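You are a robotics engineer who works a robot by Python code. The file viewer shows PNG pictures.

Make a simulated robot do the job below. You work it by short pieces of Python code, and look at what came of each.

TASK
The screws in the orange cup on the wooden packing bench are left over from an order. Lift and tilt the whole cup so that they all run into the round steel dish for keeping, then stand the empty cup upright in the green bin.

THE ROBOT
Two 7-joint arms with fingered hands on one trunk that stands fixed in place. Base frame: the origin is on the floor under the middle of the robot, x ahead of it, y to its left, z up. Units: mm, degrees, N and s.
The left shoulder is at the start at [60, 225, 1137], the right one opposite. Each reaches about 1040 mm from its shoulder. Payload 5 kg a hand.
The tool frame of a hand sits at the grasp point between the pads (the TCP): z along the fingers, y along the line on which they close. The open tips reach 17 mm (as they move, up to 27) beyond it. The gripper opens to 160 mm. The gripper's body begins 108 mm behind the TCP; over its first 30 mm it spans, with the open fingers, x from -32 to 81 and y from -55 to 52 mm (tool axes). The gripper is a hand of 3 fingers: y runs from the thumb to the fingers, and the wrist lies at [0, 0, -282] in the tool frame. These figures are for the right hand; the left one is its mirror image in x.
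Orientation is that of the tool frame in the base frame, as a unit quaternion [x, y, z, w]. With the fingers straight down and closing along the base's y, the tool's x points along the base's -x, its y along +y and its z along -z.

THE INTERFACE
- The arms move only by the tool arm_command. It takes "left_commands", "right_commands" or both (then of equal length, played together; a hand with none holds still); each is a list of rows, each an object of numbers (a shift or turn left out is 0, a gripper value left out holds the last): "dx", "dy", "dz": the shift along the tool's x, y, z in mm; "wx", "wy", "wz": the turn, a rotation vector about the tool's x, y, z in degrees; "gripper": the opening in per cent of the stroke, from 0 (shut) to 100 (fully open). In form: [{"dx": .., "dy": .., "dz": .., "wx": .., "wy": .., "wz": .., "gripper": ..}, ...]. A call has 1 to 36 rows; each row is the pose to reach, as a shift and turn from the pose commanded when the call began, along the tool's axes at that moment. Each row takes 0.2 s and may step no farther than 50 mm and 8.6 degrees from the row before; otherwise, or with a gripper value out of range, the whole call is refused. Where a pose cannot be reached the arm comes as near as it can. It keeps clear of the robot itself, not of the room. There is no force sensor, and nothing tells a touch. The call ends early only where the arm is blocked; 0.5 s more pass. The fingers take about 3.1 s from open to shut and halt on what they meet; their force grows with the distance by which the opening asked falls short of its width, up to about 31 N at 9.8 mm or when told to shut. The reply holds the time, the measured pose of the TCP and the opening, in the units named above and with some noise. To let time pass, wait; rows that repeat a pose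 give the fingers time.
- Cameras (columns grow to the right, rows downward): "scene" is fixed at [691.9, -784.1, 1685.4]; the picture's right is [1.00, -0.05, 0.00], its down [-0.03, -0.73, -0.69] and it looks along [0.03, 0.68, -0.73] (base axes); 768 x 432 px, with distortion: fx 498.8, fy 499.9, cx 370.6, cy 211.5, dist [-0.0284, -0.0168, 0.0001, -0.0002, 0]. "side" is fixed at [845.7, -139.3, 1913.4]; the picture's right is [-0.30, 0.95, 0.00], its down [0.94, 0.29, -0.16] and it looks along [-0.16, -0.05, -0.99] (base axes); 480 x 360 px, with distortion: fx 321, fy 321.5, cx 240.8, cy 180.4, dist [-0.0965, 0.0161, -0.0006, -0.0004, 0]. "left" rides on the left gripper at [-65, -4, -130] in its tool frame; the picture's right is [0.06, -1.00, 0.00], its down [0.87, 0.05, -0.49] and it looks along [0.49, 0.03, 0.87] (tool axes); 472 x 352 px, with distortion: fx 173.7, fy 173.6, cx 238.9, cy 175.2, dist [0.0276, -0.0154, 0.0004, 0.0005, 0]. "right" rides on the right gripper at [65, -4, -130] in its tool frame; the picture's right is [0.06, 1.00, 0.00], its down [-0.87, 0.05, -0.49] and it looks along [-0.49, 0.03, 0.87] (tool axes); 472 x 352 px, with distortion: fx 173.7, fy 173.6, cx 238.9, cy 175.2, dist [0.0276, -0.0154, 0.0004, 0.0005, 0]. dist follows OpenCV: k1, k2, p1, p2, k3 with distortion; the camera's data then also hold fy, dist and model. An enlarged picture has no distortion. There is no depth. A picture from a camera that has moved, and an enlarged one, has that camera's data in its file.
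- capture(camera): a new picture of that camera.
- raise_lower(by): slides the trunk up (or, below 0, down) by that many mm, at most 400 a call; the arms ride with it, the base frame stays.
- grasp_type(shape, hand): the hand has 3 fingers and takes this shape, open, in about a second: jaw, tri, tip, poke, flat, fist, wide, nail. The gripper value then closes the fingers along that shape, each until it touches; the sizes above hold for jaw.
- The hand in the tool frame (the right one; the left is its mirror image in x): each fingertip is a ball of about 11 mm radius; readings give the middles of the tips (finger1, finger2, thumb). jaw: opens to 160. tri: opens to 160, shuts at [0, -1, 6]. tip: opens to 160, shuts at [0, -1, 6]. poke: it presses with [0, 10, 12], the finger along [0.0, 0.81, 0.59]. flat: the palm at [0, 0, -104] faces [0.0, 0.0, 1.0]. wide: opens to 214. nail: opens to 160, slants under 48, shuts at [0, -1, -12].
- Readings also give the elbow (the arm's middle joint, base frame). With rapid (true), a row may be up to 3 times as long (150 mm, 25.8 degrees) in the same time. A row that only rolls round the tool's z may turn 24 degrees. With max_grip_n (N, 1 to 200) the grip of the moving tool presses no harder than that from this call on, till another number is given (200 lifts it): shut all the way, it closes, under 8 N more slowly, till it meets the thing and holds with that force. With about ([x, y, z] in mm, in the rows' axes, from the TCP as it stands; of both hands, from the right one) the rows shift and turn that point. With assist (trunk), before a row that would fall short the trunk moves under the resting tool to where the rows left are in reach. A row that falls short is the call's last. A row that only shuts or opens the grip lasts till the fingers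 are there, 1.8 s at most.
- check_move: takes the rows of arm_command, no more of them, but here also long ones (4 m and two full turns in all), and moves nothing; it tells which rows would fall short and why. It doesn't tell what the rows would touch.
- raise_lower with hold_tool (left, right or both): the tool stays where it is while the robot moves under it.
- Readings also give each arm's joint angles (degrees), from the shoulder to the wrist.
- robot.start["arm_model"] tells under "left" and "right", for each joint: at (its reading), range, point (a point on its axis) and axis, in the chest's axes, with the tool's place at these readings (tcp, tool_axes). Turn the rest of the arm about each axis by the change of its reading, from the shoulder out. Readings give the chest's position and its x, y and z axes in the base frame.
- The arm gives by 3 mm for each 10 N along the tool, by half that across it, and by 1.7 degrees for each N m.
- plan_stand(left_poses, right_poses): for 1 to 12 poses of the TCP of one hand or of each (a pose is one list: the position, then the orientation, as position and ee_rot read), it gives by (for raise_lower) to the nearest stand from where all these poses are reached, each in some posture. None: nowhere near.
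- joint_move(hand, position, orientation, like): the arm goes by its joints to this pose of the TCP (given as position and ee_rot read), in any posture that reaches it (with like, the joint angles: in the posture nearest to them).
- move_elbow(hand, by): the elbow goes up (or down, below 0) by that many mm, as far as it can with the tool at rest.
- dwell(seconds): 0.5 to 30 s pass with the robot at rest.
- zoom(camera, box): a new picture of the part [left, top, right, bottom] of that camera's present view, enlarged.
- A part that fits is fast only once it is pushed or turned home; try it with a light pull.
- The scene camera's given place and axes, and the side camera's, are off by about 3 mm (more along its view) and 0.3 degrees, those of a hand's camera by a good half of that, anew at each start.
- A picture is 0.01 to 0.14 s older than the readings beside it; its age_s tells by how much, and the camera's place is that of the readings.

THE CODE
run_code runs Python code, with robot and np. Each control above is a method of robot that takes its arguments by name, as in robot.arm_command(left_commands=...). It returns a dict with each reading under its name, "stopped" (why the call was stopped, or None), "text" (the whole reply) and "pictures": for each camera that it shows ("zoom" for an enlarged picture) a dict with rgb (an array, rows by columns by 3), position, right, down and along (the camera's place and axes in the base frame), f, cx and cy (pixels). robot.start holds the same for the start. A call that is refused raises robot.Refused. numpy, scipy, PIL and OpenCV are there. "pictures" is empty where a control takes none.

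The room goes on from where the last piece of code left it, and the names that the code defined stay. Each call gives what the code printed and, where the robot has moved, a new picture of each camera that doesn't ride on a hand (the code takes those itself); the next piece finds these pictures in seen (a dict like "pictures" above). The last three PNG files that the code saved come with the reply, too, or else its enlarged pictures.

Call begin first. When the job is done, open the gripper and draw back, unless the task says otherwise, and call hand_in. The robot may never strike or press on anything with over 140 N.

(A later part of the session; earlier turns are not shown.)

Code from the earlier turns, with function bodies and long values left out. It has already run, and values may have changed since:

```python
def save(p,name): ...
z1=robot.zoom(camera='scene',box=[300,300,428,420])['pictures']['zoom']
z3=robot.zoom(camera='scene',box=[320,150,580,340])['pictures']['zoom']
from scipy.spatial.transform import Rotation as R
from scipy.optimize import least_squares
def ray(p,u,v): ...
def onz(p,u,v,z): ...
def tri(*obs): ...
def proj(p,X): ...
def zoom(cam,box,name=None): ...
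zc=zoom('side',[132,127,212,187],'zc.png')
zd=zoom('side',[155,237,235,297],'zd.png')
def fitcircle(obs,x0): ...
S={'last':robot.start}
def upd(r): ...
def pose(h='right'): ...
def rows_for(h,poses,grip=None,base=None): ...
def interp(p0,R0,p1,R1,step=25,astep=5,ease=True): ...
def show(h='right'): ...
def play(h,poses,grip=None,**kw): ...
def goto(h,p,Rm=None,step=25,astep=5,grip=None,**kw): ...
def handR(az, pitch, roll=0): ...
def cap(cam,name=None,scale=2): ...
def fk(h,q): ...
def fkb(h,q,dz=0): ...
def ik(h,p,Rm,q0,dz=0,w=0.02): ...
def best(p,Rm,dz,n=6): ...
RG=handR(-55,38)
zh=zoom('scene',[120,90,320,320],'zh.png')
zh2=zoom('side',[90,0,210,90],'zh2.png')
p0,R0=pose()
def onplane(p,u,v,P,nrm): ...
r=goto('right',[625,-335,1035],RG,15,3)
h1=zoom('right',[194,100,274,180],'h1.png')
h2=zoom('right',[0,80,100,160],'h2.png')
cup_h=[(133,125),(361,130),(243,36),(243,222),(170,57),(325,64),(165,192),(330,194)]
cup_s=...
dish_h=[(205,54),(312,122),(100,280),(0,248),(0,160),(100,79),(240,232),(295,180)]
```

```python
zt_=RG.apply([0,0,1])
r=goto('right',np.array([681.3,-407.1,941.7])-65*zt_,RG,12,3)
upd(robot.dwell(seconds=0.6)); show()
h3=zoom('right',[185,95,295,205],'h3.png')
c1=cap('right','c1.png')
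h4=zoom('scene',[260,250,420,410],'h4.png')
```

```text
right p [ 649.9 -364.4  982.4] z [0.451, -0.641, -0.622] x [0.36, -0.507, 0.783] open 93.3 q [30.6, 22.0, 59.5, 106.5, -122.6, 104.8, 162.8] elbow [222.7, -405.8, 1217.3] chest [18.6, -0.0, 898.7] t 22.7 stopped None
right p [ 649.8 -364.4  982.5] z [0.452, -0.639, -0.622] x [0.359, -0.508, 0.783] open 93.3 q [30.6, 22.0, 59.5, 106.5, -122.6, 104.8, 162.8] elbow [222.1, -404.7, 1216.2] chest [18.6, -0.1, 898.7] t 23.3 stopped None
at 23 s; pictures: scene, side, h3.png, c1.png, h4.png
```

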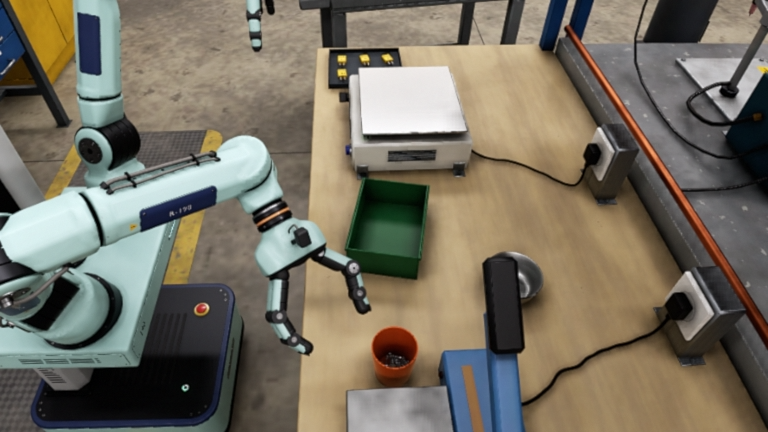

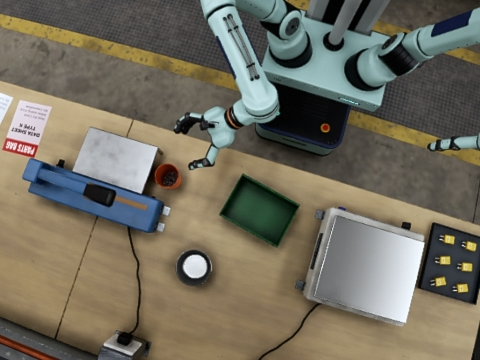

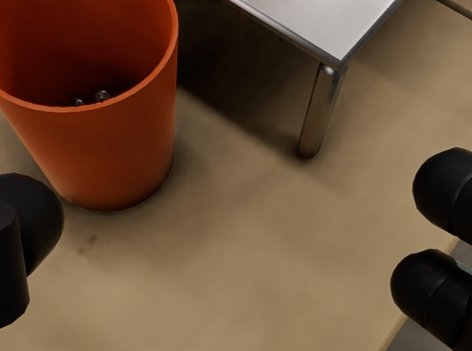

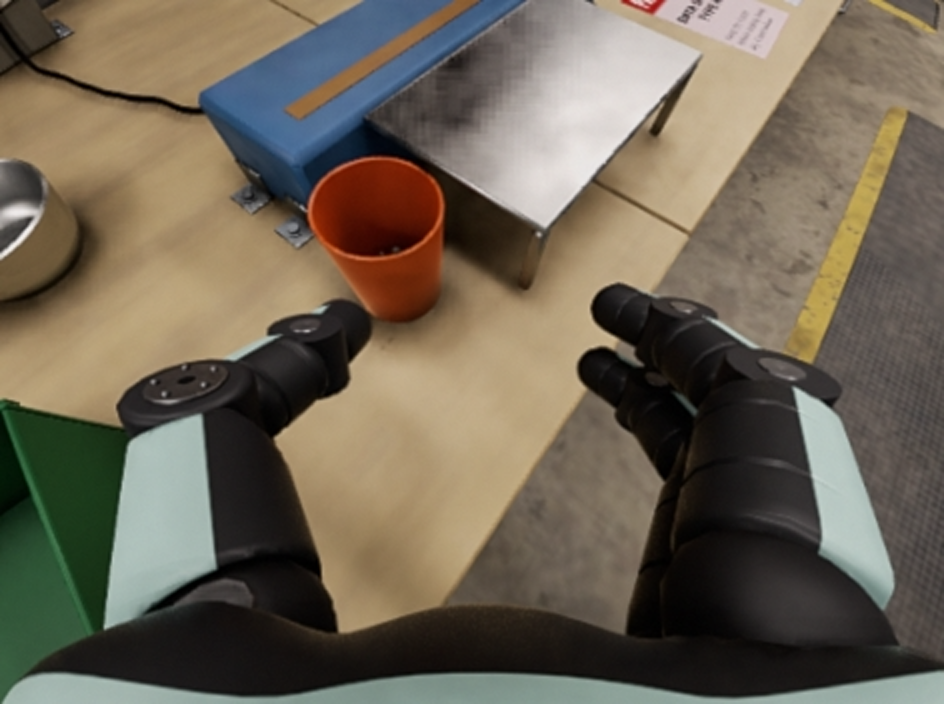

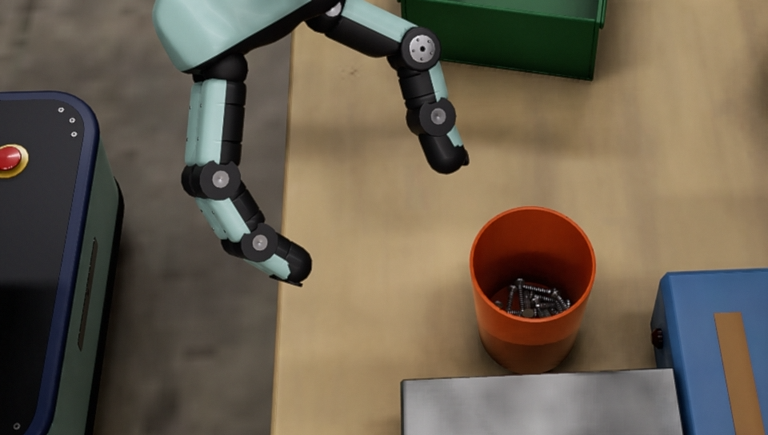

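```python
upd(robot.dwell(seconds=2.0)); show()
h5=zoom('right',[135,70,245,170],'h5.png')
h6=zoom('scene',[340,310,450,400],'h6.png')
h7=zoom('side',[128,146,208,206],'h7.png')
```

```text
right p [ 649.8 -364.3  982.5] z [0.452, -0.639, -0.622] x [0.359, -0.508, 0.783] open 93.3 q [30.6, 22.0, 59.5, 106.5, -122.6, 104.8, 162.8] elbow [222.1, -404.7, 1216.2] chest [18.6, -0.1, 898.7] t 25.3 stopped None
at 25 s; pictures: scene, side, h5.png, h6.png, h7.png
```

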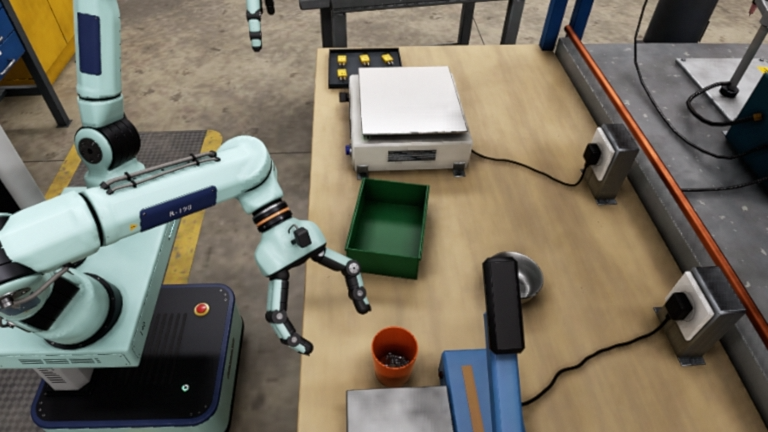

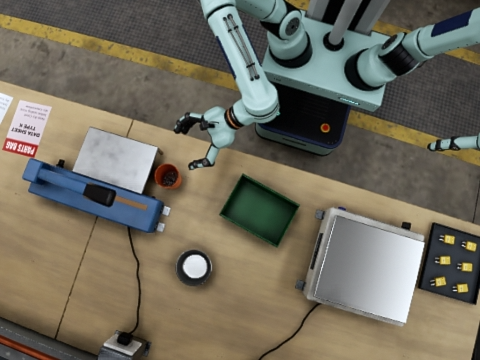

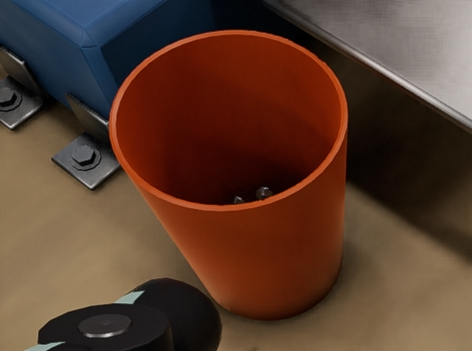

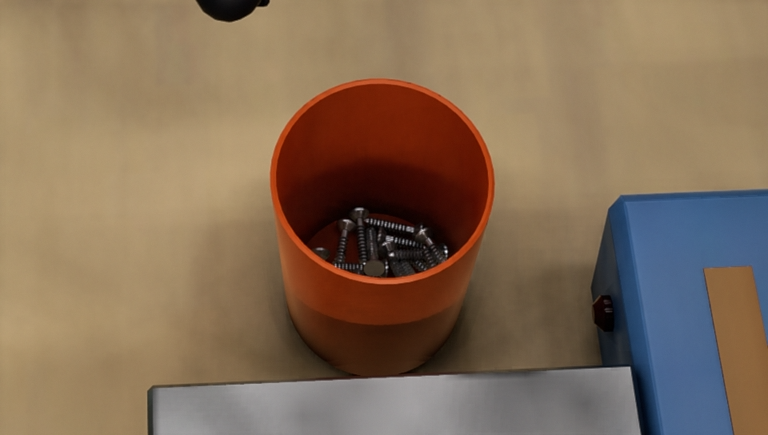

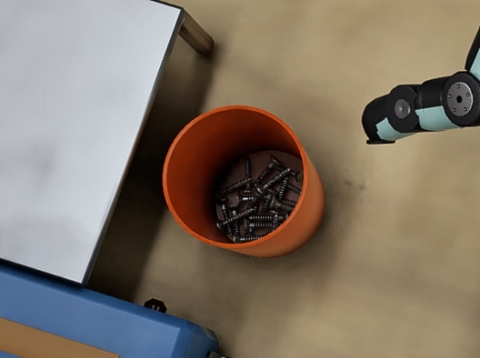

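```python
c5=[(109,125),(348,115),(240,30),(225,211),(150,57),(315,56),(145,188),(310,183)]
c6=[(270,180),(494,182),(378,78),(380,285),(305,106),(458,106)]
c7=[(163,178),(308,178),(236,105),(234,251)]
print('scene+side',fitcircle([(h6,c6),(h7,c7)],[748,-410,967,37]))
for z in (958,961,964,967):
    for nm,pp,cc in (('hand',h5,c5),('scene',h6,c6),('side',h7,c7)):
        P=np.array([onz(pp,u,v,z) for u,v in cc]); s=least_squares(lambda x:np.hypot(P[:,0]-x[0],P[:,1]-x[1])-x[2],[746,-415,37]); print(z,nm,s.x,end=' | ')
    print()
print('shelf corner hand-hand',tri((h1,364,85),(h3,340,61)))
print('mark hand-hand',tri((h1,95,281),(h3,94,239)),tri((h1,81,295),(h3,80,254)))
print('mark hand-side',tri((h3,94,239),(h7,362,186)))
p0,R0=pose(); ft=np.array(S['last']['right_fingertips']); W=p0+R0.apply(ft); print(W); print('scene',proj(h4,W)); print('side',proj(h7,W)); print('hand',proj(h3,W))
print('red lamp',tri((h6,602,313),(h7,154,305)))
```

```text
scene+side (array([ 747.9, -403.1,  966.6,   37.1]), array([-0.1, -0.6,  0.1, -0. , -0.5,  0.2, -0.2, -0.2,  0.6,  0.6]))
958 hand [ 749.7 -402.3   38.1] | 958 scene [ 748.6 -398.5   37.4] | 958 side [ 747.  -405.5   37.6] | 
961 hand [ 747.2 -400.6   37.4] | 961 scene [ 748.3 -400.1   37.2] | 961 side [ 747.3 -404.7   37.5] | 
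964 hand [ 744.6 -398.9   36.7] | 964 scene [ 748.1 -401.7   37.1] | 964 side [ 747.6 -403.9   37.4] | 
967 hand [ 742.1 -397.1   35.9] | 967 scene [ 747.9 -403.3   36.9] | 967 side [ 747.9 -403.    37.3] | 
shelf corner hand-hand (array([ 663.7, -448.3,  961.1]), array([0.8, 0.8]))
mark hand-hand (array([ 731.4, -367.1,  853.9]), array([0.4, 0.4])) (array([ 723.9, -353.8,  871.1]), array([0.2, 0.2]))
mark hand-side (array([ 722. , -361.1,  875.9]), array([1.4, 1.4]))
[[ 611.8 -409.3  990.3]
 [ 600.3 -394.5  967.5]
 [ 699.9 -334.2  979.7]]
scene [[294.3 262.1]
 [279.2 259. ]
 [446.  152. ]]
side [[303.2 -86.2]
 [345.8 -84.5]
 [390.7 123.6]]
hand [[449.  177.4]
 [426.7 273.9]
 [ 12.4 205.8]]
red lamp (array([ 820.4, -433.1,  924.2]), array([0., 0.]))
at 25 s; pictures: none, as the robot has not moved
```

```python
RG=handR(-62,38); zt_=RG.apply([0,0,1]); PG=np.array([747,-401,937.])-6*zt_
p0,R0=pose()
poses=interp(p0,R0,PG-65*zt_,RG,15,3)
print(robot.check_move(right_commands=rows_for('right',poses+[(PG-30*zt_,RG),(PG,RG),(PG+[0,0,40],RG),(PG+[0,10,80],RG)]))['text'])
r=play('right',poses,grip=56); show()
h5=zoom('right',[175,80,305,210],'h5.png')
h6=zoom('scene',[300,270,460,400],'h6.png')
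```

```text
every row is in reach
right fingertips at the last pose, as now bent (base frame): [[701.0, -427.0, 1028.0], [693.0, -410.0, 1004.0], [799.0, -363.0, 1018.0]]
right p [ 720.4 -353.3  981.3] z [0.373, -0.697, -0.613] x [0.285, -0.542, 0.79] open 90.3 q [14.5, 33.8, 46.9, 87.6, -131.8, 115.8, 156.1] elbow [305.8, -366.0, 1180.2] chest [18.5, 0.3, 896.6] t 27.1 stopped None
at 27 s; pictures: scene, side, h5.png, h6.png
```

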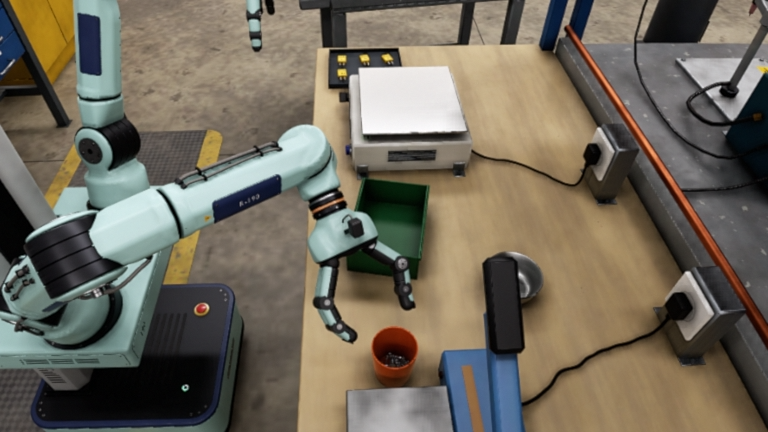

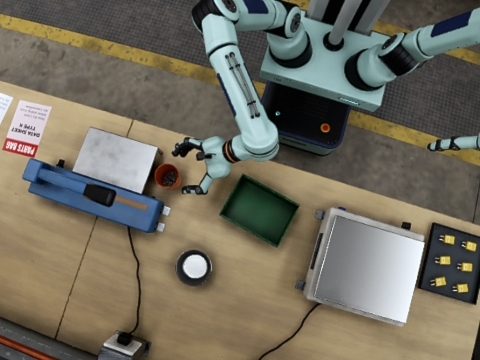

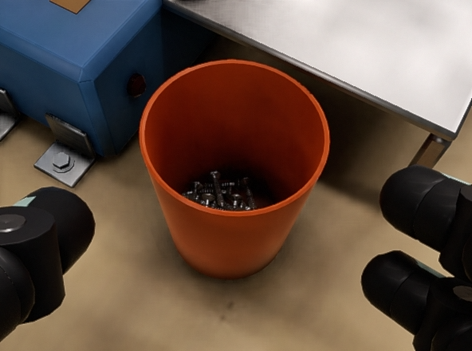

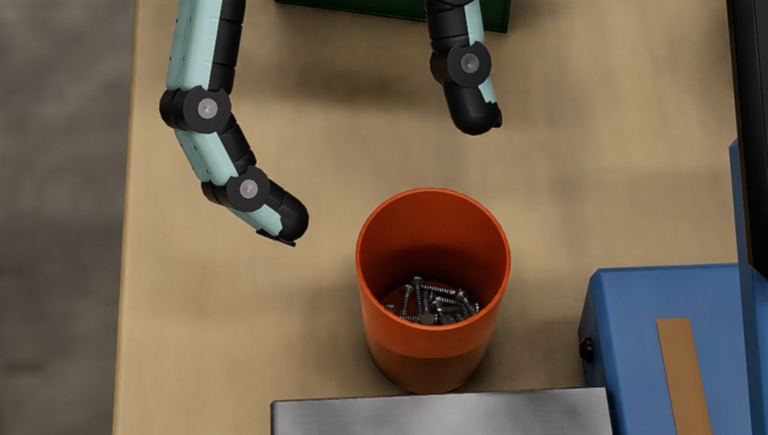

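```python
c5b=[(139,135),(330,138),(234,59),(234,216),(165,81),(303,83),(168,194),(303,194)]
for z in (959,961,963):
    P=np.array([onz(h5,u,v,z) for u,v in c5b]); s=least_squares(lambda x:np.hypot(P[:,0]-x[0],P[:,1]-x[1])-x[2],[746,-415,37]); print(z,s.x)
print('shelf corner',tri((h5,455,134),(h3,340,61),(h1,364,85)))
print('mark',tri((h5,229,304),(h3,94,239),(h1,95,281)))
r=goto('right',PG-30*zt_,RG,8,2)
h5=zoom('right',[165,80,315,220],'h5.png')
```

```text
959 [ 747.5 -403.2   38.5]
961 [ 746.9 -401.8   38. ]
963 [ 746.2 -400.4   37.5]
shelf corner (array([ 668.2, -460.2,  947.8]), array([0.8, 0.5, 1.3]))
mark (array([ 723.9, -363.4,  871.2]), array([0.9, 0.3, 1.1]))
right p [ 734.  -375.3  957.4] z [0.367, -0.698, -0.615] x [0.292, -0.541, 0.789] open 90.3 q [17.2, 35.6, 46.6, 87.2, -132.0, 112.4, 157.4] elbow [311.4, -376.1, 1168.7] chest [18.5, 0.4, 896.6] t 28.8 stopped None
at 29 s; pictures: scene, side, h5.png
```

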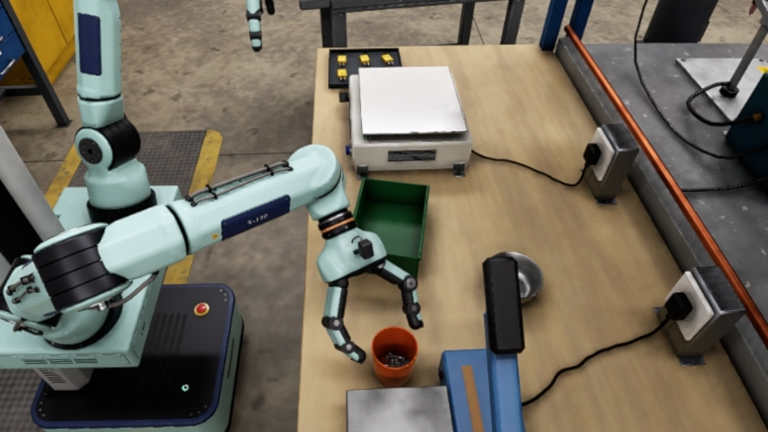

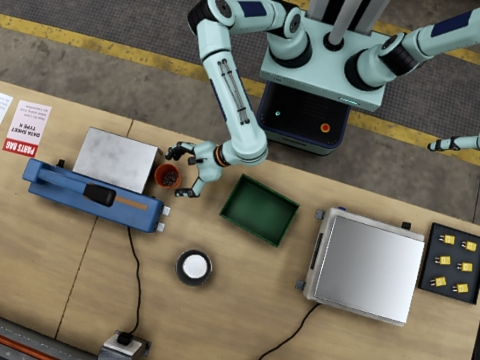

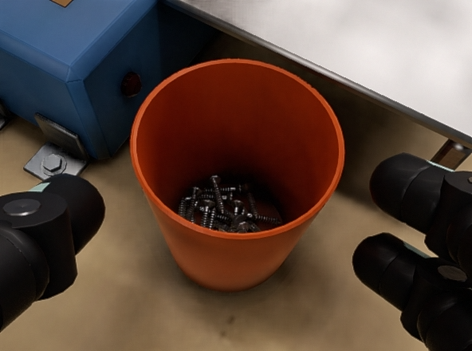

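```python
PG=np.array([747,-401.5,938.])-6*zt_
r=goto('right',PG,RG,6,2)
upd(robot.dwell(seconds=0.5)); show()
p0,R0=pose(); print(p0+R0.apply(np.array(S['last']['right_fingertips'])))
h5=zoom('right',[155,80,325,240],'h5.png')
h6=zoom('scene',[320,290,470,400],'h6.png')
h7=zoom('side',[128,136,228,211],'h7.png')
```

```text
right p [ 745.  -397.   943.6] z [0.372, -0.693, -0.618] x [0.285, -0.548, 0.786] open 90.3 q [19.9, 36.7, 46.9, 86.4, -132.0, 109.0, 158.7] elbow [314.4, -387.8, 1159.2] chest [18.5, 0.3, 896.6] t 30.8 stopped None
right p [ 745.  -396.8  943.7] z [0.372, -0.693, -0.618] x [0.286, -0.547, 0.787] open 90.3 q [19.8, 36.7, 46.9, 86.4, -132.0, 109.0, 158.7] elbow [314.4, -387.8, 1159.2] chest [18.5, 0.3, 896.6] t 31.3 stopped None
[[ 703.3 -434.8  951.5]
 [ 694.1 -418.6  927.7]
 [ 796.6 -373.9  941.3]]
at 31 s; pictures: scene, side, h5.png, h6.png, h7.png
```

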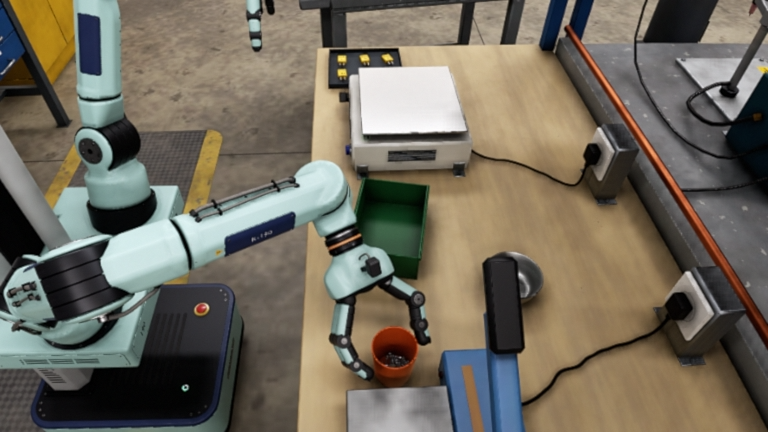

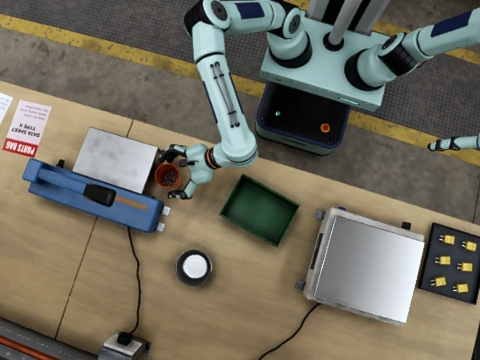

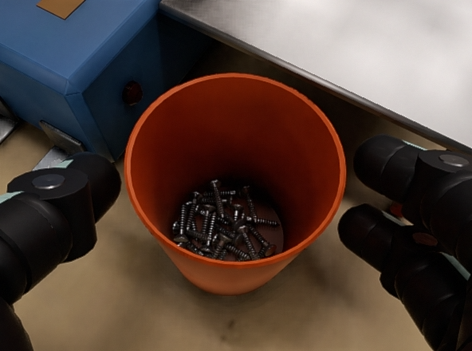

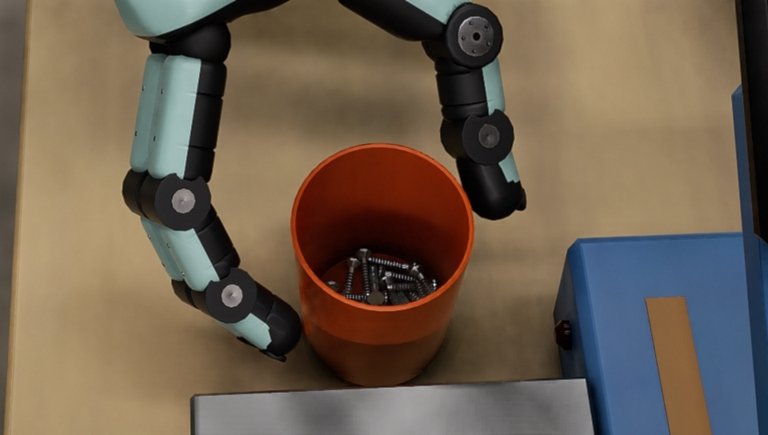

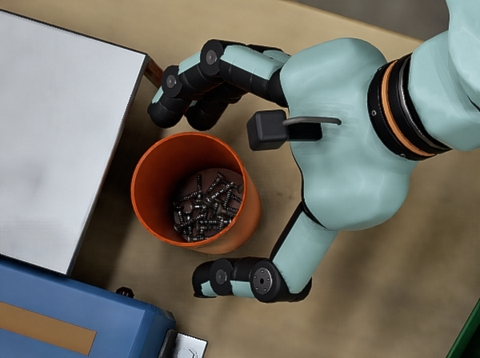

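```python
r=play('right',[(PG+[0,0,-2],RG)]*2); show()
r=upd(robot.arm_command(right_commands=[{'gripper':48},{'gripper':0},{'gripper':0},{'gripper':0}],max_grip_n=15)); print(r['text'])
h5=zoom('right',[155,80,325,240],'h5.png')
h6=zoom('scene',[320,290,470,400],'h6.png')
```

```text
right p [ 743.7 -399.9  940.3] z [0.369, -0.695, -0.617] x [0.288, -0.546, 0.787] open 90.3 q [20.0, 36.9, 46.8, 86.8, -132.1, 108.8, 159.1] elbow [315.7, -388.7, 1159.0] chest [18.6, 0.3, 896.6] t 31.7 stopped None
clock: 33.8
left_position: [478.7, 381.1, 1116.0]
left_ee_rot: [0.0, 1.0, 0.0, -0.001]
left_opening: 159.8
left_shape: jaw
left_fingertips: [[-14.5, 90.8, 5.9], [14.7, 91.0, 5.9], [-0.6, -91.8, 5.4]]
left_joint angles: [-17.6, 3.6, -14.7, 70.4, -68.8, 132.9, 38.3]
left_elbow: [119.9, 351.9, 1269.2]
right_position: [743.7, -399.8, 940.4]
right_ee_rot: [0.77, -0.464, 0.375, 0.225]
right_opening: 62.7
right_shape: jaw
right_fingertips: [[14.9, 41.9, 6.0], [-14.8, 40.5, 6.4], [0.2, -43.3, 5.0]]
right_joint angles: [20.0, 36.9, 46.8, 86.8, -132.1, 108.8, 159.1]
right_elbow: [315.7, -388.7, 1159.0]
right joints allow a turn about the tool's z of: [30.0, -340.0]
trunk travel left (down, up): [-281.0, 309.0]
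chest position: [18.5, 0.3, 896.6]
chest axes: [[0.9998, 0.0, -0.0211], [0.0, 1.0, 0.0], [0.0211, 0.0, 0.9998]]
at 34 s; pictures: scene, side, h5.png, h6.png
```

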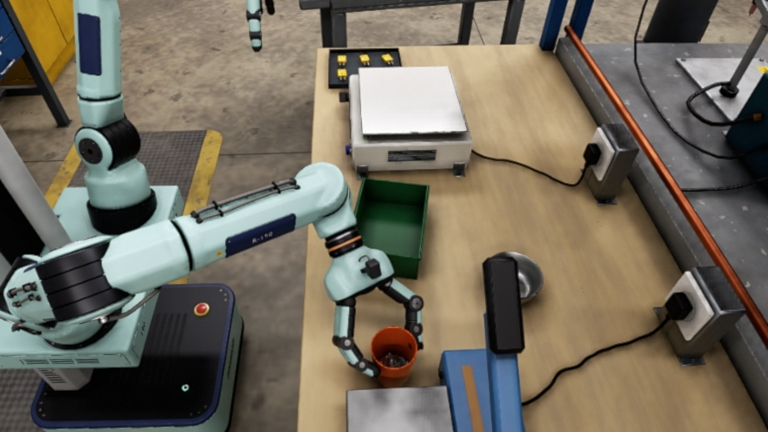

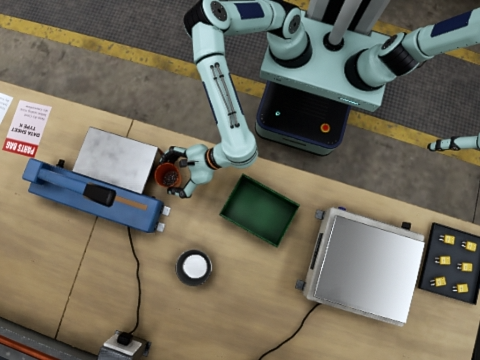

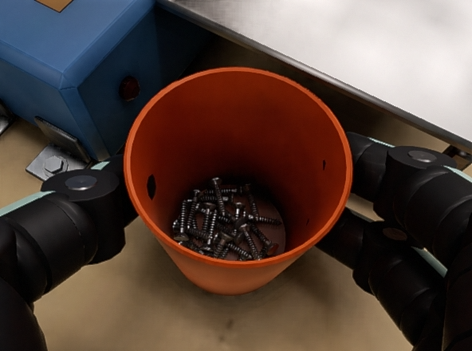

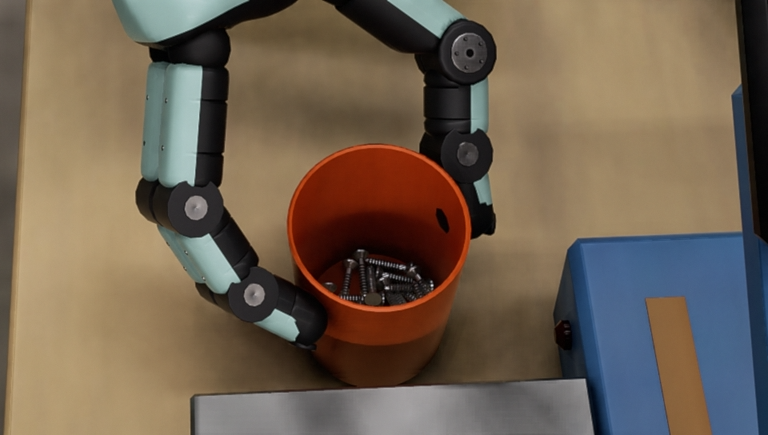

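```python
pg,Rg=pose()
hA=h5
r=goto('right',pg+[0,2,25],RG,5,2)
r=goto('right',pg+[0,15,110],RG,12,2)
h5=zoom('right',[155,80,325,240],'h5.png')
h6=zoom('scene',[320,220,470,370],'h6.png')
print(S['last']['right_fingertips'])
```

```text
right p [ 745.9 -397.6  964.4] z [0.368, -0.699, -0.613] x [0.29, -0.54, 0.79] open 62.3 q [18.5, 36.2, 46.8, 84.3, -132.4, 110.7, 155.4] elbow [312.7, -381.9, 1163.1] chest [19.0, 0.7, 897.3] t 35.5 stopped None
right p [ 742.5 -383.1 1050. ] z [0.374, -0.695, -0.614] x [0.285, -0.545, 0.789] open 62.3 q [11.6, 32.8, 44.6, 74.6, -130.8, 115.6, 143.7] elbow [305.3, -356.6, 1188.1] chest [19.0, 0.7, 897.0] t 38.1 stopped None
[[14.9, 41.9, 6.0], [-14.8, 40.5, 6.4], [0.2, -43.3, 5.0]]
at 38 s; pictures: scene, side, h5.png, h6.png
```

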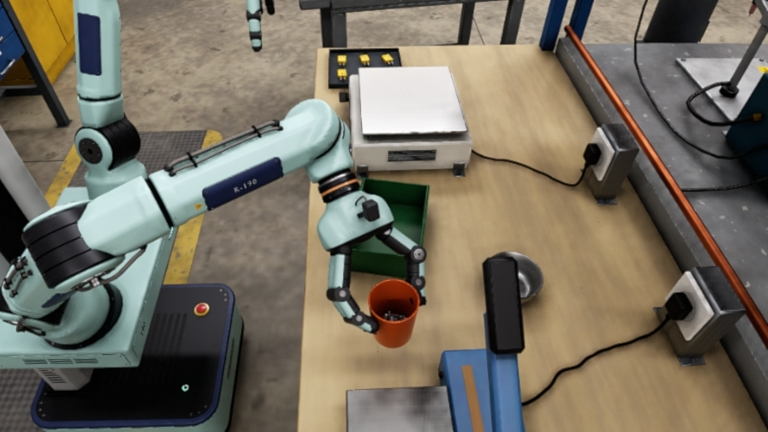

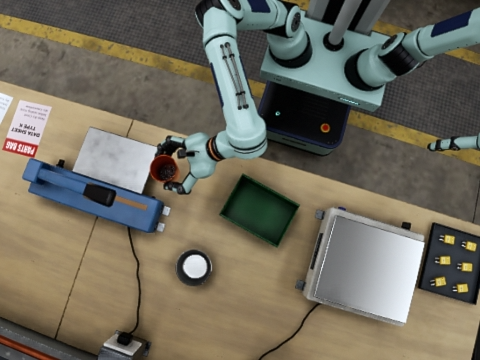

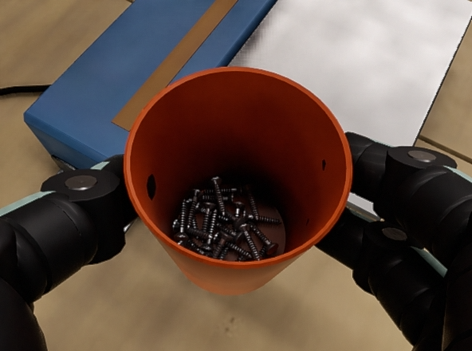

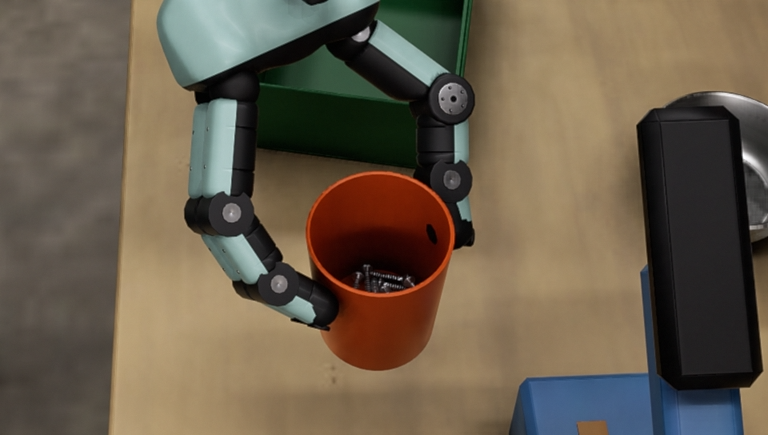

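```python
p0,R0=pose()
for n,uv,xx in [('f mid',(232,213),28),('f dist',(279,284),26),('t mid',(454,99),15),('t dist',(452,180),12),('t base',(360,35),15)]:
    print(n,R0.inv().apply(onplane(h6,*uv,p0+R0.apply([xx,0,0]),R0.apply([1,0,0]))-p0))
cA=[(124,170),(353,170),(238,67),(238,266),(155,97),(322,98),(155,232),(322,236)]
for z in (961,963,965):
    P=np.array([onz(hA,u,v,z) for u,v in cA]); s=least_squares(lambda x:np.hypot(P[:,0]-x[0],P[:,1]-x[1])-x[2],[746,-415,37]); print(z,s.x,s.fun)
# dish in robot frame
for z in (915,918,921,924):
    for nm,pp,cc in (('hand',h2,dish_h),('side',zd,[(130,181),(341,181),(236,71),(235,290)]),('scene',z3,[(597,292),(520,232),(570,249),(574,331)])):
        P=np.array([onz(pp,u,v,z) for u,v in cc]); s=least_squares(lambda x:np.hypot(P[:,0]-x[0],P[:,1]-x[1])-x[2],[985,-244,55]); print(z,nm,s.x,end=' | ')
    print()
```

```text
f mid [ 28.   66.8 -53.8]
f dist [ 26.   59.3 -13. ]
t mid [ 15.  -68.4 -54.6]
t dist [ 12.  -50.1 -17.2]
t base [  15.   -35.  -105.1]
961 [ 744.3 -401.2   37.5] [ 0.4 -0.  -0.4 -0.1 -0.2  0.6  0.1 -0.3]
963 [ 743.8 -400.1   36.8] [ 0.4 -0.  -0.4 -0.1 -0.2  0.6  0.1 -0.3]
965 [ 743.3 -399.    36.1] [ 0.4 -0.  -0.4 -0.1 -0.2  0.6  0.1 -0.3]
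915 hand [ 990.7 -239.4   56. ] | 915 side [ 985.9 -245.3   55.3] | 915 scene [ 992.1 -235.1   54. ] | 
918 hand [ 985.9 -239.9   55.3] | 918 side [ 985.5 -245.    55.2] | 918 scene [ 990.9 -237.2   53.8] | 
921 hand [ 981.2 -240.4   54.7] | 921 side [ 985.1 -244.7   55. ] | 921 scene [ 989.7 -239.3   53.6] | 
924 hand [ 976.4 -240.9   54. ] | 924 side [ 984.7 -244.4   54.8] | 924 scene [ 988.5 -241.5   53.4] |
at 38 s; pictures: none, as the robot has not moved
```

```python
DISH=np.array([985,-241,920.]); TZ=874.
rim_t=Rg.inv().apply(np.array([744,-400.6,962])-pg); ax_t=Rg.inv().apply([0,0,1.])
h_t=np.array([0,0,1.])-ax_t*ax_t[2]; h_t/=np.linalg.norm(h_t); l_t=np.cross(ax_t,h_t)
CT=R.from_matrix(np.stack([h_t,l_t,ax_t],1))  # cup frame in tool frame
print(rim_t,ax_t.round(3).tolist())
def chain(pts,rs,n=5):
    o=[]
    for i in range(len(pts)-1):
        for t in np.linspace(0,1,n): o.append(np.r_[np.array(pts[i])*(1-t)+np.array(pts[i+1])*t,rs[i]*(1-t)+rs[i+1]*t])
    return o
def handmodel(e=0):
    H={}
    H['fing']=np.array(sum([chain([(x,41+e,6),(x,59+e,-13),(x,67+e*.6,-54),(x,32,-108)],[13,15,17,15]) for x in (-15,15)],[]))
    H['thumb']=np.array(chain([(0,-43-e,5),(0,-51-e,-17),(0,-68-e*.6,-55),(0,-35,-105)],[13,15,18,16]))
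    H['palm']=np.array([[x,y,z,22] for x in (-14,14) for y in (-36,0,36) for z in (-125,-148)])
    H['cam']=np.array(chain([(30,0,-150),(70,0,-148),(80,0,-152)],[12,20,20]))
    H['wrist']=np.array(chain([(0,0,-167),(0,0,-240),(0,0,-290)],[40,45,60]))
    return H
HM=handmodel()
ang=np.radians(np.arange(0,360,10))
cuppts=np.array([rim_t+CT.apply([(37.3-9*t)*np.cos(a),(37.3-9*t)*np.sin(a),-89*t]) for t in np.linspace(0,1,10) for a in ang])
HM['cup']=np.c_[cuppts,np.zeros(len(cuppts))]
BIN=np.array([[671,-187],[712,7],[852,-22],[811,-216.]]); BZ=947
def seg(P,a,b):
    t=np.clip((P-a)@(b-a)/((b-a)@(b-a)),0,1); return np.linalg.norm(P-(a+t[:,None]*(b-a)),axis=1)
def box(P,lo_,hi_): return np.linalg.norm(np.maximum(0,np.maximum(np.array(lo_)-P,P-np.array(hi_))),axis=1)
def clear(p,Rm,H=None):
    out={}
    for k,v in (H or HM).items():
        P=p+Rm.apply(v[:,:3]); r_=v[:,3]
        rz=np.c_[np.hypot(P[:,0]-DISH[0],P[:,1]-DISH[1]),P[:,2]]
        d={'dish':seg(rz,np.array([53.5,919]),np.array([42,TZ]))-1.5,'table':P[:,2]-TZ,
           'bin':np.hypot(np.min([seg(P[:,:2],BIN[i],BIN[(i+1)%4]) for i in range(4)],0),np.maximum(0,P[:,2]-BZ)),
           'sealer':np.minimum(box(P,[820,-900,0],[925,-395,952]),box(P,[835,-800,1050],[885,-415,1230]))}
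        for o,dd in d.items():
            m=(dd-r_).min()
            if o not in out or m<out[o][0]: out[o]=(int(round(m)),k)
    return out
def pourpose(th,psi,az,back,lipz):
    Rc=R.from_euler('y',th,degrees=True)*R.from_euler('z',-psi,degrees=True); Rt=Rc*CT.inv()
    z=Rt.apply([0,0,1]); D=az-np.degrees(np.arctan2(z[1],z[0])); Rt=R.from_euler('z',D,degrees=True)*Rt
    lip_t=rim_t+CT.apply([37*np.cos(np.radians(psi)),37*np.sin(np.radians(psi)),0])
    lip=np.r_[DISH[:2]-back*np.array([np.cos(np.radians(D)),np.sin(np.radians(D))]),lipz]
    return lip-Rt.apply(lip_t),Rt,D
DZ=S['last']['chest position'][2]-1140.1
for psi in (30,45):
  qq=np.array([40,60,80,70,-110,50,40.])
  for th,lz in [(60,965),(75,945),(90,930),(100,925),(110,922),(120,922),(130,930),(138,945)]:
    p,Rm,D=pourpose(th,psi,12,18,lz); qq,e=ik('right',p,Rm,qq,DZ)
    print(psi,th,'D',round(D),'pitch',round(-np.degrees(np.arcsin(Rm.apply([0,0,1])[2]))),p,clear(p,Rm),qq.round(),round(e))
```

```text
[ 17.5   0.1 -12.7] [0.787, -0.002, -0.617]
30 60 D 128 pitch 64 [1019.  -284.9  986.8] {'dish': (26, 'cup'), 'table': (54, 'cup'), 'bin': (153, 'thumb'), 'sealer': (46, 'wrist')} [  2.  63.  57.  12. -96.  86. -44.] 93
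30 75 D 149 pitch 55 [1026.3 -266.6  975.8] {'dish': (18, 'thumb'), 'table': (56, 'cup'), 'bin': (132, 'cam'), 'sealer': (54, 'wrist')} [  2.  65.  61.  12. -95.  78. -65.] 64
30 90 D 159 pitch 43 [1021.9 -255.4  967.7] {'dish': (9, 'thumb'), 'table': (56, 'cup'), 'bin': (78, 'cam'), 'sealer': (57, 'wrist')} [  3.  67.  64.  12. -92.  70. -78.] 20
30 100 D 164 pitch 34 [1016.2 -250.8  965.9] {'dish': (8, 'thumb'), 'table': (51, 'cup'), 'bin': (47, 'cam'), 'sealer': (66, 'wrist')} [ 15.  63.  68.  34. -93.  57. -68.] 0
30 110 D 166 pitch 25 [1009.6 -247.6  964.8] {'dish': (9, 'thumb'), 'table': (48, 'cup'), 'bin': (23, 'cam'), 'sealer': (66, 'thumb')} [  25.   61.   70.   55. -102.   42.  -51.] 0
30 120 D 168 pitch 16 [1002.4 -245.3  965.4] {'dish': (12, 'thumb'), 'table': (46, 'cam'), 'bin': (16, 'cam'), 'sealer': (65, 'thumb')} [  32.   63.   74.   66. -121.   32.  -34.] 0
30 130 D 169 pitch 7 [ 995.  -243.5  972.7] {'dish': (19, 'thumb'), 'table': (25, 'cam'), 'bin': (17, 'cam'), 'sealer': (64, 'thumb')} [  38.   70.   83.   73. -146.   31.  -24.] 0
30 138 D 169 pitch 0 [ 989.3 -242.4  986.3] {'dish': (31, 'thumb'), 'table': (16, 'cam'), 'bin': (20, 'cam'), 'sealer': (65, 'thumb')} [  40.   77.   90.   77. -162.   31.  -21.] 0
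45 60 D 127 pitch 52 [1017.6 -285.8  986.7] {'dish': (23, 'thumb'), 'table': (54, 'cup'), 'bin': (136, 'thumb'), 'sealer': (32, 'wrist')} [   4.   64.   69.   12. -101.   79.  -32.] 53
45 75 D 141 pitch 44 [1022.4 -272.   975.7] {'dish': (9, 'thumb'), 'table': (56, 'thumb'), 'bin': (118, 'cam'), 'sealer': (41, 'wrist')} [   4.   66.   72.   12. -100.   72.  -50.] 27
45 90 D 150 pitch 34 [1018.9 -261.4  967.5] {'dish': (1, 'thumb'), 'table': (47, 'thumb'), 'bin': (65, 'cam'), 'sealer': (56, 'wrist')} [  15.   65.   76.   32. -101.   59.  -49.] 0
45 100 D 154 pitch 26 [1014.1 -256.1  965.7] {'dish': (0, 'thumb'), 'table': (47, 'thumb'), 'bin': (35, 'cam'), 'sealer': (68, 'thumb')} [  25.   65.   78.   51. -107.   47.  -38.] 0
45 110 D 156 pitch 18 [1008.  -251.9  964.6] {'dish': (0, 'thumb'), 'table': (45, 'thumb'), 'bin': (12, 'cam'), 'sealer': (68, 'palm')} [  32.   66.   79.   63. -119.   37.  -27.] 0
45 120 D 158 pitch 10 [1001.3 -248.5  965.3] {'dish': (0, 'thumb'), 'table': (36, 'cam'), 'bin': (9, 'cam'), 'sealer': (62, 'palm')} [  36.   71.   85.   70. -139.   33.  -17.] 0
45 130 D 158 pitch 2 [ 994.4 -245.5  972.6] {'dish': (6, 'thumb'), 'table': (16, 'cam'), 'bin': (10, 'cam'), 'sealer': (61, 'palm')} [  39.   78.   91.   75. -158.   31.  -14.] 0
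45 138 D 158 pitch -5 [ 989.  -243.3  986.2] {'dish': (19, 'thumb'), 'table': (9, 'cam'), 'bin': (14, 'cam'), 'sealer': (63, 'palm')} [  38.   92.  108.   77. -164.   33.  -34.] 0
at 38 s; pictures: none, as the robot has not moved
```

```python
from scipy.interpolate import PchipInterpolator as PI
TH=[0,30,60,75,90,100,110,120,130,140]
fpsi=PI(TH,[90,84,63,50,38,33,30,28,25,20]); flz=PI(TH,[1035,1003,968,950,935,929,925,925,933,952]); fback=PI(TH,[40,30,20,18,18,18,18,16,12,8])
AZ=17
def pp(th): return pourpose(th,float(fpsi(th)),AZ,float(fback(th)),float(flz(th)))
for dz in (DZ,DZ+130):
  qq=np.array([30,60,70,60,-110,70,70.])
  for th in (0,20,40,60,75,90,100,110,120,130,138):
    p,Rm,D=pp(th); qq,e=ik('right',p,Rm,qq,dz)
    print(th,'D',round(D),'pitch',round(-np.degrees(np.arcsin(Rm.apply([0,0,1])[2]))),p,{k:v[0] for k,v in clear(p,Rm).items()},qq.round(),round(e))
p0,R0=pose()
poses=interp(p0,R0,[790,-310,1060],handR(-20,38),15,3); poses+=interp(*poses[-1],[880,-290,1060],handR(17,38),15,3)
print(len(poses),min(min(v[0] for v in clear(*x).values()) for x in poses))
print(robot.check_move(right_commands=rows_for('right',poses[::2]))['text'])
r=play('right',poses); show()
c1=cap('right','c1.png')
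```

```text
0 D 107 pitch 38 [1006.7 -314.8 1013.4] {'dish': 26, 'table': 72, 'bin': 156, 'sealer': -4} [  9.  64.  80.  12. -97.  72.  47.] 18
20 D 119 pitch 36 [1021.2 -307.2 1006.3] {'dish': 22, 'table': 59, 'bin': 140, 'sealer': -6} [  9.  65.  81.  12. -97.  69.  23.] 21
40 D 127 pitch 35 [1025.6 -296.3  998.9] {'dish': 31, 'table': 55, 'bin': 131, 'sealer': 2} [  9.  66.  82.  12. -97.  66.  -1.] 16
60 D 134 pitch 38 [1024.2 -282.9  989.5] {'dish': 21, 'table': 57, 'bin': 134, 'sealer': 12} [  7.  66.  79.  12. -97.  69. -29.] 20
75 D 145 pitch 40 [1024.2 -269.7  980.6] {'dish': 12, 'table': 59, 'bin': 117, 'sealer': 24} [  6.  67.  76.  12. -97.  70. -52.] 23
90 D 159 pitch 38 [1021.7 -255.8  972.6] {'dish': 9, 'table': 56, 'bin': 78, 'sealer': 38} [  6.  68.  76.  12. -96.  68. -76.] 12
100 D 166 pitch 33 [1016.7 -249.3  969.8] {'dish': 11, 'table': 55, 'bin': 52, 'sealer': 48} [ 16.  66.  78.  31. -97.  60. -75.] 0
110 D 171 pitch 25 [1010.  -245.4  967.8] {'dish': 12, 'table': 51, 'bin': 33, 'sealer': 60} [  26.   66.   81.   51. -102.   47.  -66.] 0
120 D 174 pitch 17 [1000.7 -243.1  968.4] {'dish': 17, 'table': 50, 'bin': 28, 'sealer': 65} [  33.   67.   83.   63. -112.   36.  -56.] 0
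130 D 177 pitch 9 [ 989.3 -241.7  975.8] {'dish': 26, 'table': 30, 'bin': 30, 'sealer': 62} [  39.   72.   88.   72. -130.   30.  -47.] 0
138 D 180 pitch 2 [ 980.2 -241.4  988.6] {'dish': 40, 'table': 22, 'bin': 33, 'sealer': 60} [  41.   77.   93.   76. -143.   28.  -45.] 0
0 D 107 pitch 38 [1006.7 -314.8 1013.4] {'dish': 26, 'table': 72, 'bin': 156, 'sealer': -4} [ 23.  70.  82.  34. -99.  62.  60.] 0
20 D 119 pitch 36 [1021.2 -307.2 1006.3] {'dish': 22, 'table': 59, 'bin': 140, 'sealer': -6} [ 21.  72.  82.  29. -98.  60.  33.] 0
40 D 127 pitch 35 [1025.6 -296.3  998.9] {'dish': 31, 'table': 55, 'bin': 131, 'sealer': 2} [ 22.  73.  82.  33. -98.  56.  12.] 0
60 D 134 pitch 38 [1024.2 -282.9  989.5] {'dish': 21, 'table': 57, 'bin': 134, 'sealer': 12} [ 18.  73.  80.  28. -98.  60. -20.] 0
75 D 145 pitch 40 [1024.2 -269.7  980.6] {'dish': 12, 'table': 59, 'bin': 117, 'sealer': 24} [ 14.  74.  78.  22. -98.  62. -47.] 0
90 D 159 pitch 38 [1021.7 -255.8  972.6] {'dish': 9, 'table': 56, 'bin': 78, 'sealer': 38} [  20.   73.   77.   35. -100.   56.  -60.] 0
100 D 166 pitch 33 [1016.7 -249.3  969.8] {'dish': 11, 'table': 55, 'bin': 52, 'sealer': 48} [  27.   73.   78.   49. -103.   47.  -60.] 0
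110 D 171 pitch 25 [1010.  -245.4  967.8] {'dish': 12, 'table': 51, 'bin': 33, 'sealer': 60} [  33.   74.   78.   60. -112.   37.  -54.] 0
120 D 174 pitch 17 [1000.7 -243.1  968.4] {'dish': 17, 'table': 50, 'bin': 28, 'sealer': 65} [  39.   78.   83.   69. -128.   30.  -45.] 0
130 D 177 pitch 9 [ 989.3 -241.7  975.8] {'dish': 26, 'table': 30, 'bin': 30, 'sealer': 62} [  43.   86.   90.   75. -146.   26.  -43.] 0
138 D 180 pitch 2 [ 980.2 -241.4  988.6] {'dish': 40, 'table': 22, 'bin': 33, 'sealer': 60} [  45.   92.   95.   78. -156.   23.  -43.] 0
36 29
every row is in reach
right fingertips at the last pose, as now bent (base frame): [[902.0, -327.0, 1067.0], [884.0, -331.0, 1043.0], [869.0, -248.0, 1056.0]]
right p [ 879.9 -290.7 1059.6] z [0.747, 0.233, -0.623] x [0.596, 0.182, 0.782] open 62.3 q [33.9, 47.4, 80.8, 60.4, -91.6, 69.9, 76.1] elbow [331.6, -445.0, 1097.8] chest [19.0, 0.6, 897.4] t 45.7 stopped None
at 46 s; pictures: scene, side, c1.png
```

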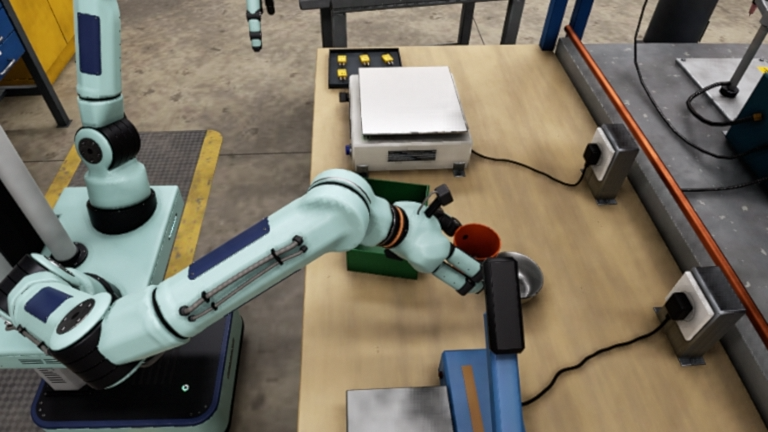

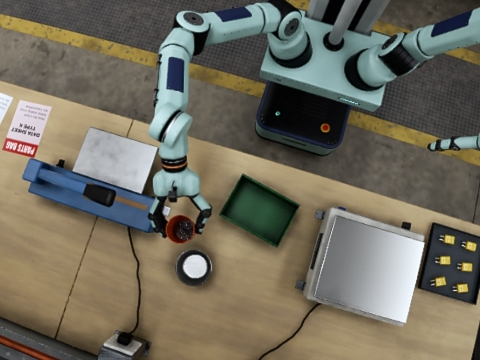

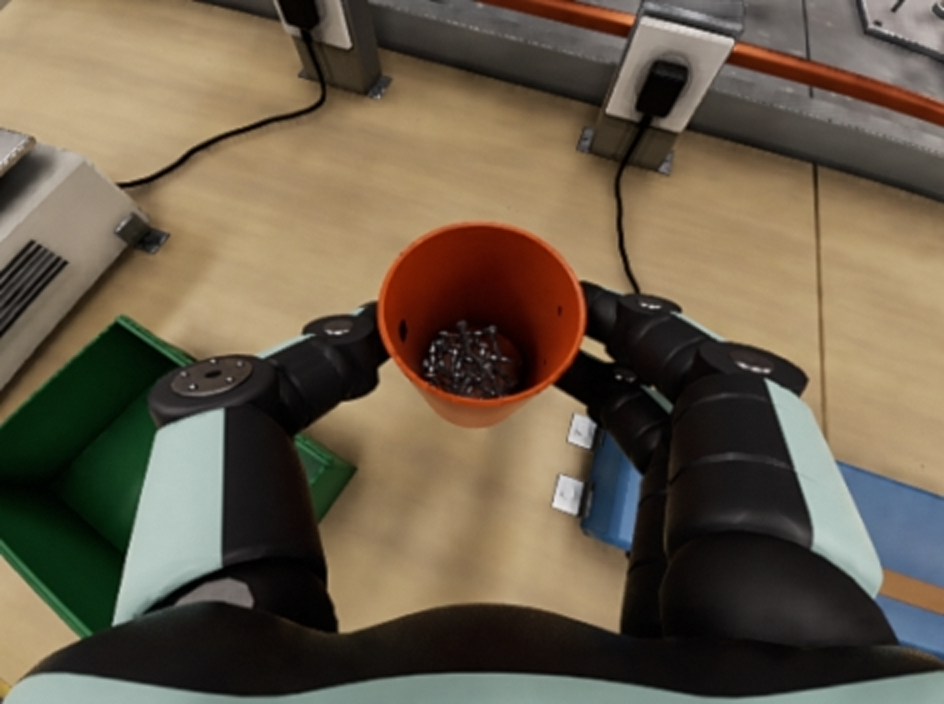

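```python
r=upd(robot.raise_lower(by=170,hold_tool='right')); show(); show('left')
DZ=S['last']['chest position'][2]-1140.1
faz=PI([0,60,80,100,140],[5,6,11,16,17])
def pp(th):
    p,Rm,D=pourpose(th,float(fpsi(th)),float(faz(th)),float(fback(th)),float(flz(th)))
    w=np.clip(1-th/70,0,1); w=w*w*(3-2*w)
    return p*(1-w)+w*np.array([950,-262,1050.]),Rm,D
qq=np.array(S['last']['right_joint angles'],float)
for th in (0,20,40,50,60,75,90,100,110,120,130,138):
    p,Rm,D=pp(th); qq,e=ik('right',p,Rm,qq,DZ)
    print(th,'D',round(D),'pitch',round(-np.degrees(np.arcsin(Rm.apply([0,0,1])[2]))),p,{k:v[0] for k,v in clear(p,Rm).items()},qq.round(),round(e))
poses=[pp(t)[:2] for t in np.arange(0,139,6)]
print(robot.check_move(right_commands=rows_for('right',poses))['text'])
```

```text
right p [ 880. -291. 1058.] z [0.748, 0.233, -0.621] x [0.594, 0.182, 0.784] open 62.3 q [46.1, 57.1, 80.4, 81.5, -103.0, 54.0, 95.0] elbow [325.1, -503.9, 1184.1] chest [22.0, 0.3, 1068.2] t 48.9 stopped None
left p [ 479.8  380.8 1286.7] z [-0.002, 0.0, -1.0] x [-1.0, 0.0, 0.002] open 159.8 q [-17.8, 3.0, -14.6, 71.1, -68.8, 132.8, 38.6] elbow [118.8, 351.9, 1439.5] chest [22.0, 0.3, 1068.2] t 48.9 stopped None
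0 D 95 pitch 38 [ 950. -262. 1050.] {'dish': 62, 'table': 109, 'bin': 124, 'sealer': 67} [  31.   61.   72.   69. -117.   58.  110.] 0
20 D 107 pitch 36 [ 961.3 -272.2 1041.3] {'dish': 49, 'table': 94, 'bin': 114, 'sealer': 70} [  31.   61.   68.   68. -115.   52.   87.] 0
40 D 115 pitch 35 [ 988.6 -287.1 1019. ] {'dish': 31, 'table': 75, 'bin': 103, 'sealer': 62} [  30.   64.   66.   61. -111.   46.   59.] 0
50 D 118 pitch 36 [1001.4 -290.  1005.5] {'dish': 34, 'table': 66, 'bin': 109, 'sealer': 61} [  27.   66.   65.   55. -107.   47.   39.] 0
60 D 123 pitch 38 [1011.9 -288.   992.8] {'dish': 25, 'table': 60, 'bin': 119, 'sealer': 55} [  24.   68.   64.   49. -103.   49.   17.] 0
75 D 137 pitch 40 [1020.2 -274.5  980.6] {'dish': 12, 'table': 59, 'bin': 117, 'sealer': 49} [ 21.  71.  65.  40. -98.  52. -20.] 0
90 D 156 pitch 38 [1020.9 -257.7  972.6] {'dish': 9, 'table': 56, 'bin': 76, 'sealer': 48} [ 22.  72.  67.  42. -96.  48. -48.] 0
100 D 165 pitch 33 [1016.5 -249.8  969.8] {'dish': 11, 'table': 55, 'bin': 51, 'sealer': 51} [ 27.  72.  68.  52. -98.  39. -53.] 0
110 D 171 pitch 25 [1010.  -245.7  967.8] {'dish': 12, 'table': 51, 'bin': 32, 'sealer': 62} [  33.   73.   69.   61. -109.   28.  -45.] 0
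120 D 174 pitch 17 [1000.7 -243.1  968.4] {'dish': 17, 'table': 50, 'bin': 27, 'sealer': 65} [  39.   79.   77.   69. -133.   24.  -36.] 0
130 D 177 pitch 9 [ 989.3 -241.7  975.8] {'dish': 26, 'table': 30, 'bin': 30, 'sealer': 62} [  44.   88.   87.   74. -151.   23.  -36.] 0
138 D 180 pitch 2 [ 980.2 -241.4  988.6] {'dish': 40, 'table': 22, 'bin': 33, 'sealer': 60} [  46.   94.   93.   77. -162.   20.  -38.] 0
every row is in reach
right fingertips at the last pose, as now bent (base frame): [[973.0, -196.0, 985.0], [976.0, -203.0, 1014.0], [997.0, -278.0, 979.0]]
at 49 s; pictures: scene, side
```

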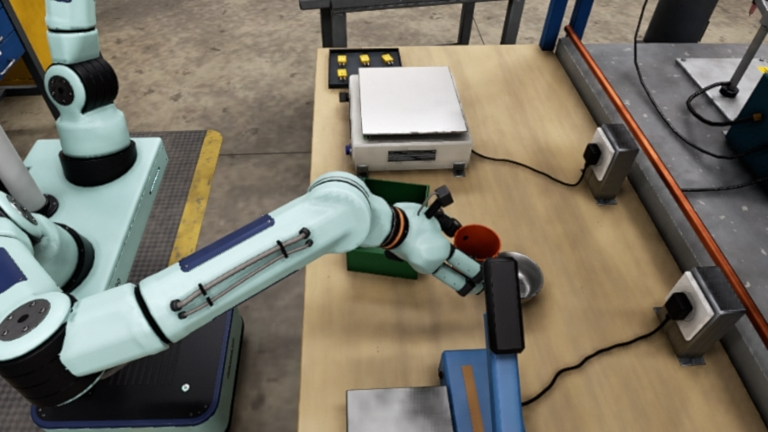

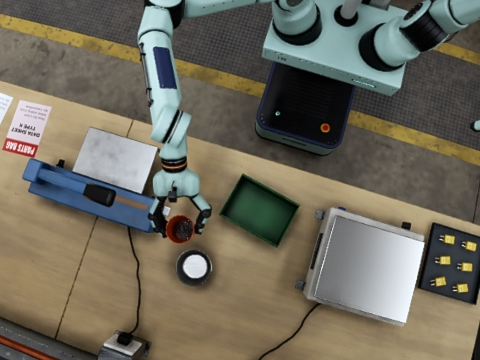

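```python
zd2=zoom('side',[155,237,235,297],'zd.png')
r=goto('right',*pp(0)[:2],12,2.5)
r=play('right',[pp(t)[:2] for t in np.linspace(0,55,23)[1:]]); show()
def cupstate():
    p,Rm=pose(); a=Rm.apply(ax_t); c=p+Rm.apply(rim_t); dn=np.array([0,0,-1.]); d=dn-a*(a@dn); d/=np.linalg.norm(d)
    print('tilt',round(np.degrees(np.arccos(a[2])),1),'lip',c+37*d,'lip-dish',c+37*d-DISH,clear(p,Rm),S['last']['right_fingertips'])
cupstate()
c1=cap('right','c1.png')
h7=zoom('side',[135,215,255,305],'h7.png')
```

```text
right p [ 948.2 -261.  1050.3] z [0.787, 0.066, -0.614] x [0.611, 0.057, 0.79] open 62.3 q [30.4, 59.2, 69.1, 68.9, -114.3, 56.0, 111.2] elbow [382.2, -428.0, 1195.5] chest [22.0, 0.5, 1068.2] t 51.2 stopped None
right p [1008.1 -290.2  997.4] z [0.791, 0.086, -0.606] x [0.099, 0.959, 0.266] open 62.5 q [25.2, 66.8, 63.7, 50.7, -103.0, 47.4, 27.0] elbow [415.8, -394.3, 1149.5] chest [22.5, 0.0, 1068.6] t 56.2 stopped None
tilt 54.4 lip [ 989.  -255.9  979.7] lip-dish [  4.  -14.9  59.7] {'dish': (32, 'thumb'), 'table': (61, 'cup'), 'bin': (114, 'thumb'), 'sealer': (55, 'wrist')} [[14.9, 41.9, 6.0], [-14.8, 40.5, 6.4], [0.2, -43.3, 5.0]]
at 56 s; pictures: scene, side, zd.png, c1.png, h7.png
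```

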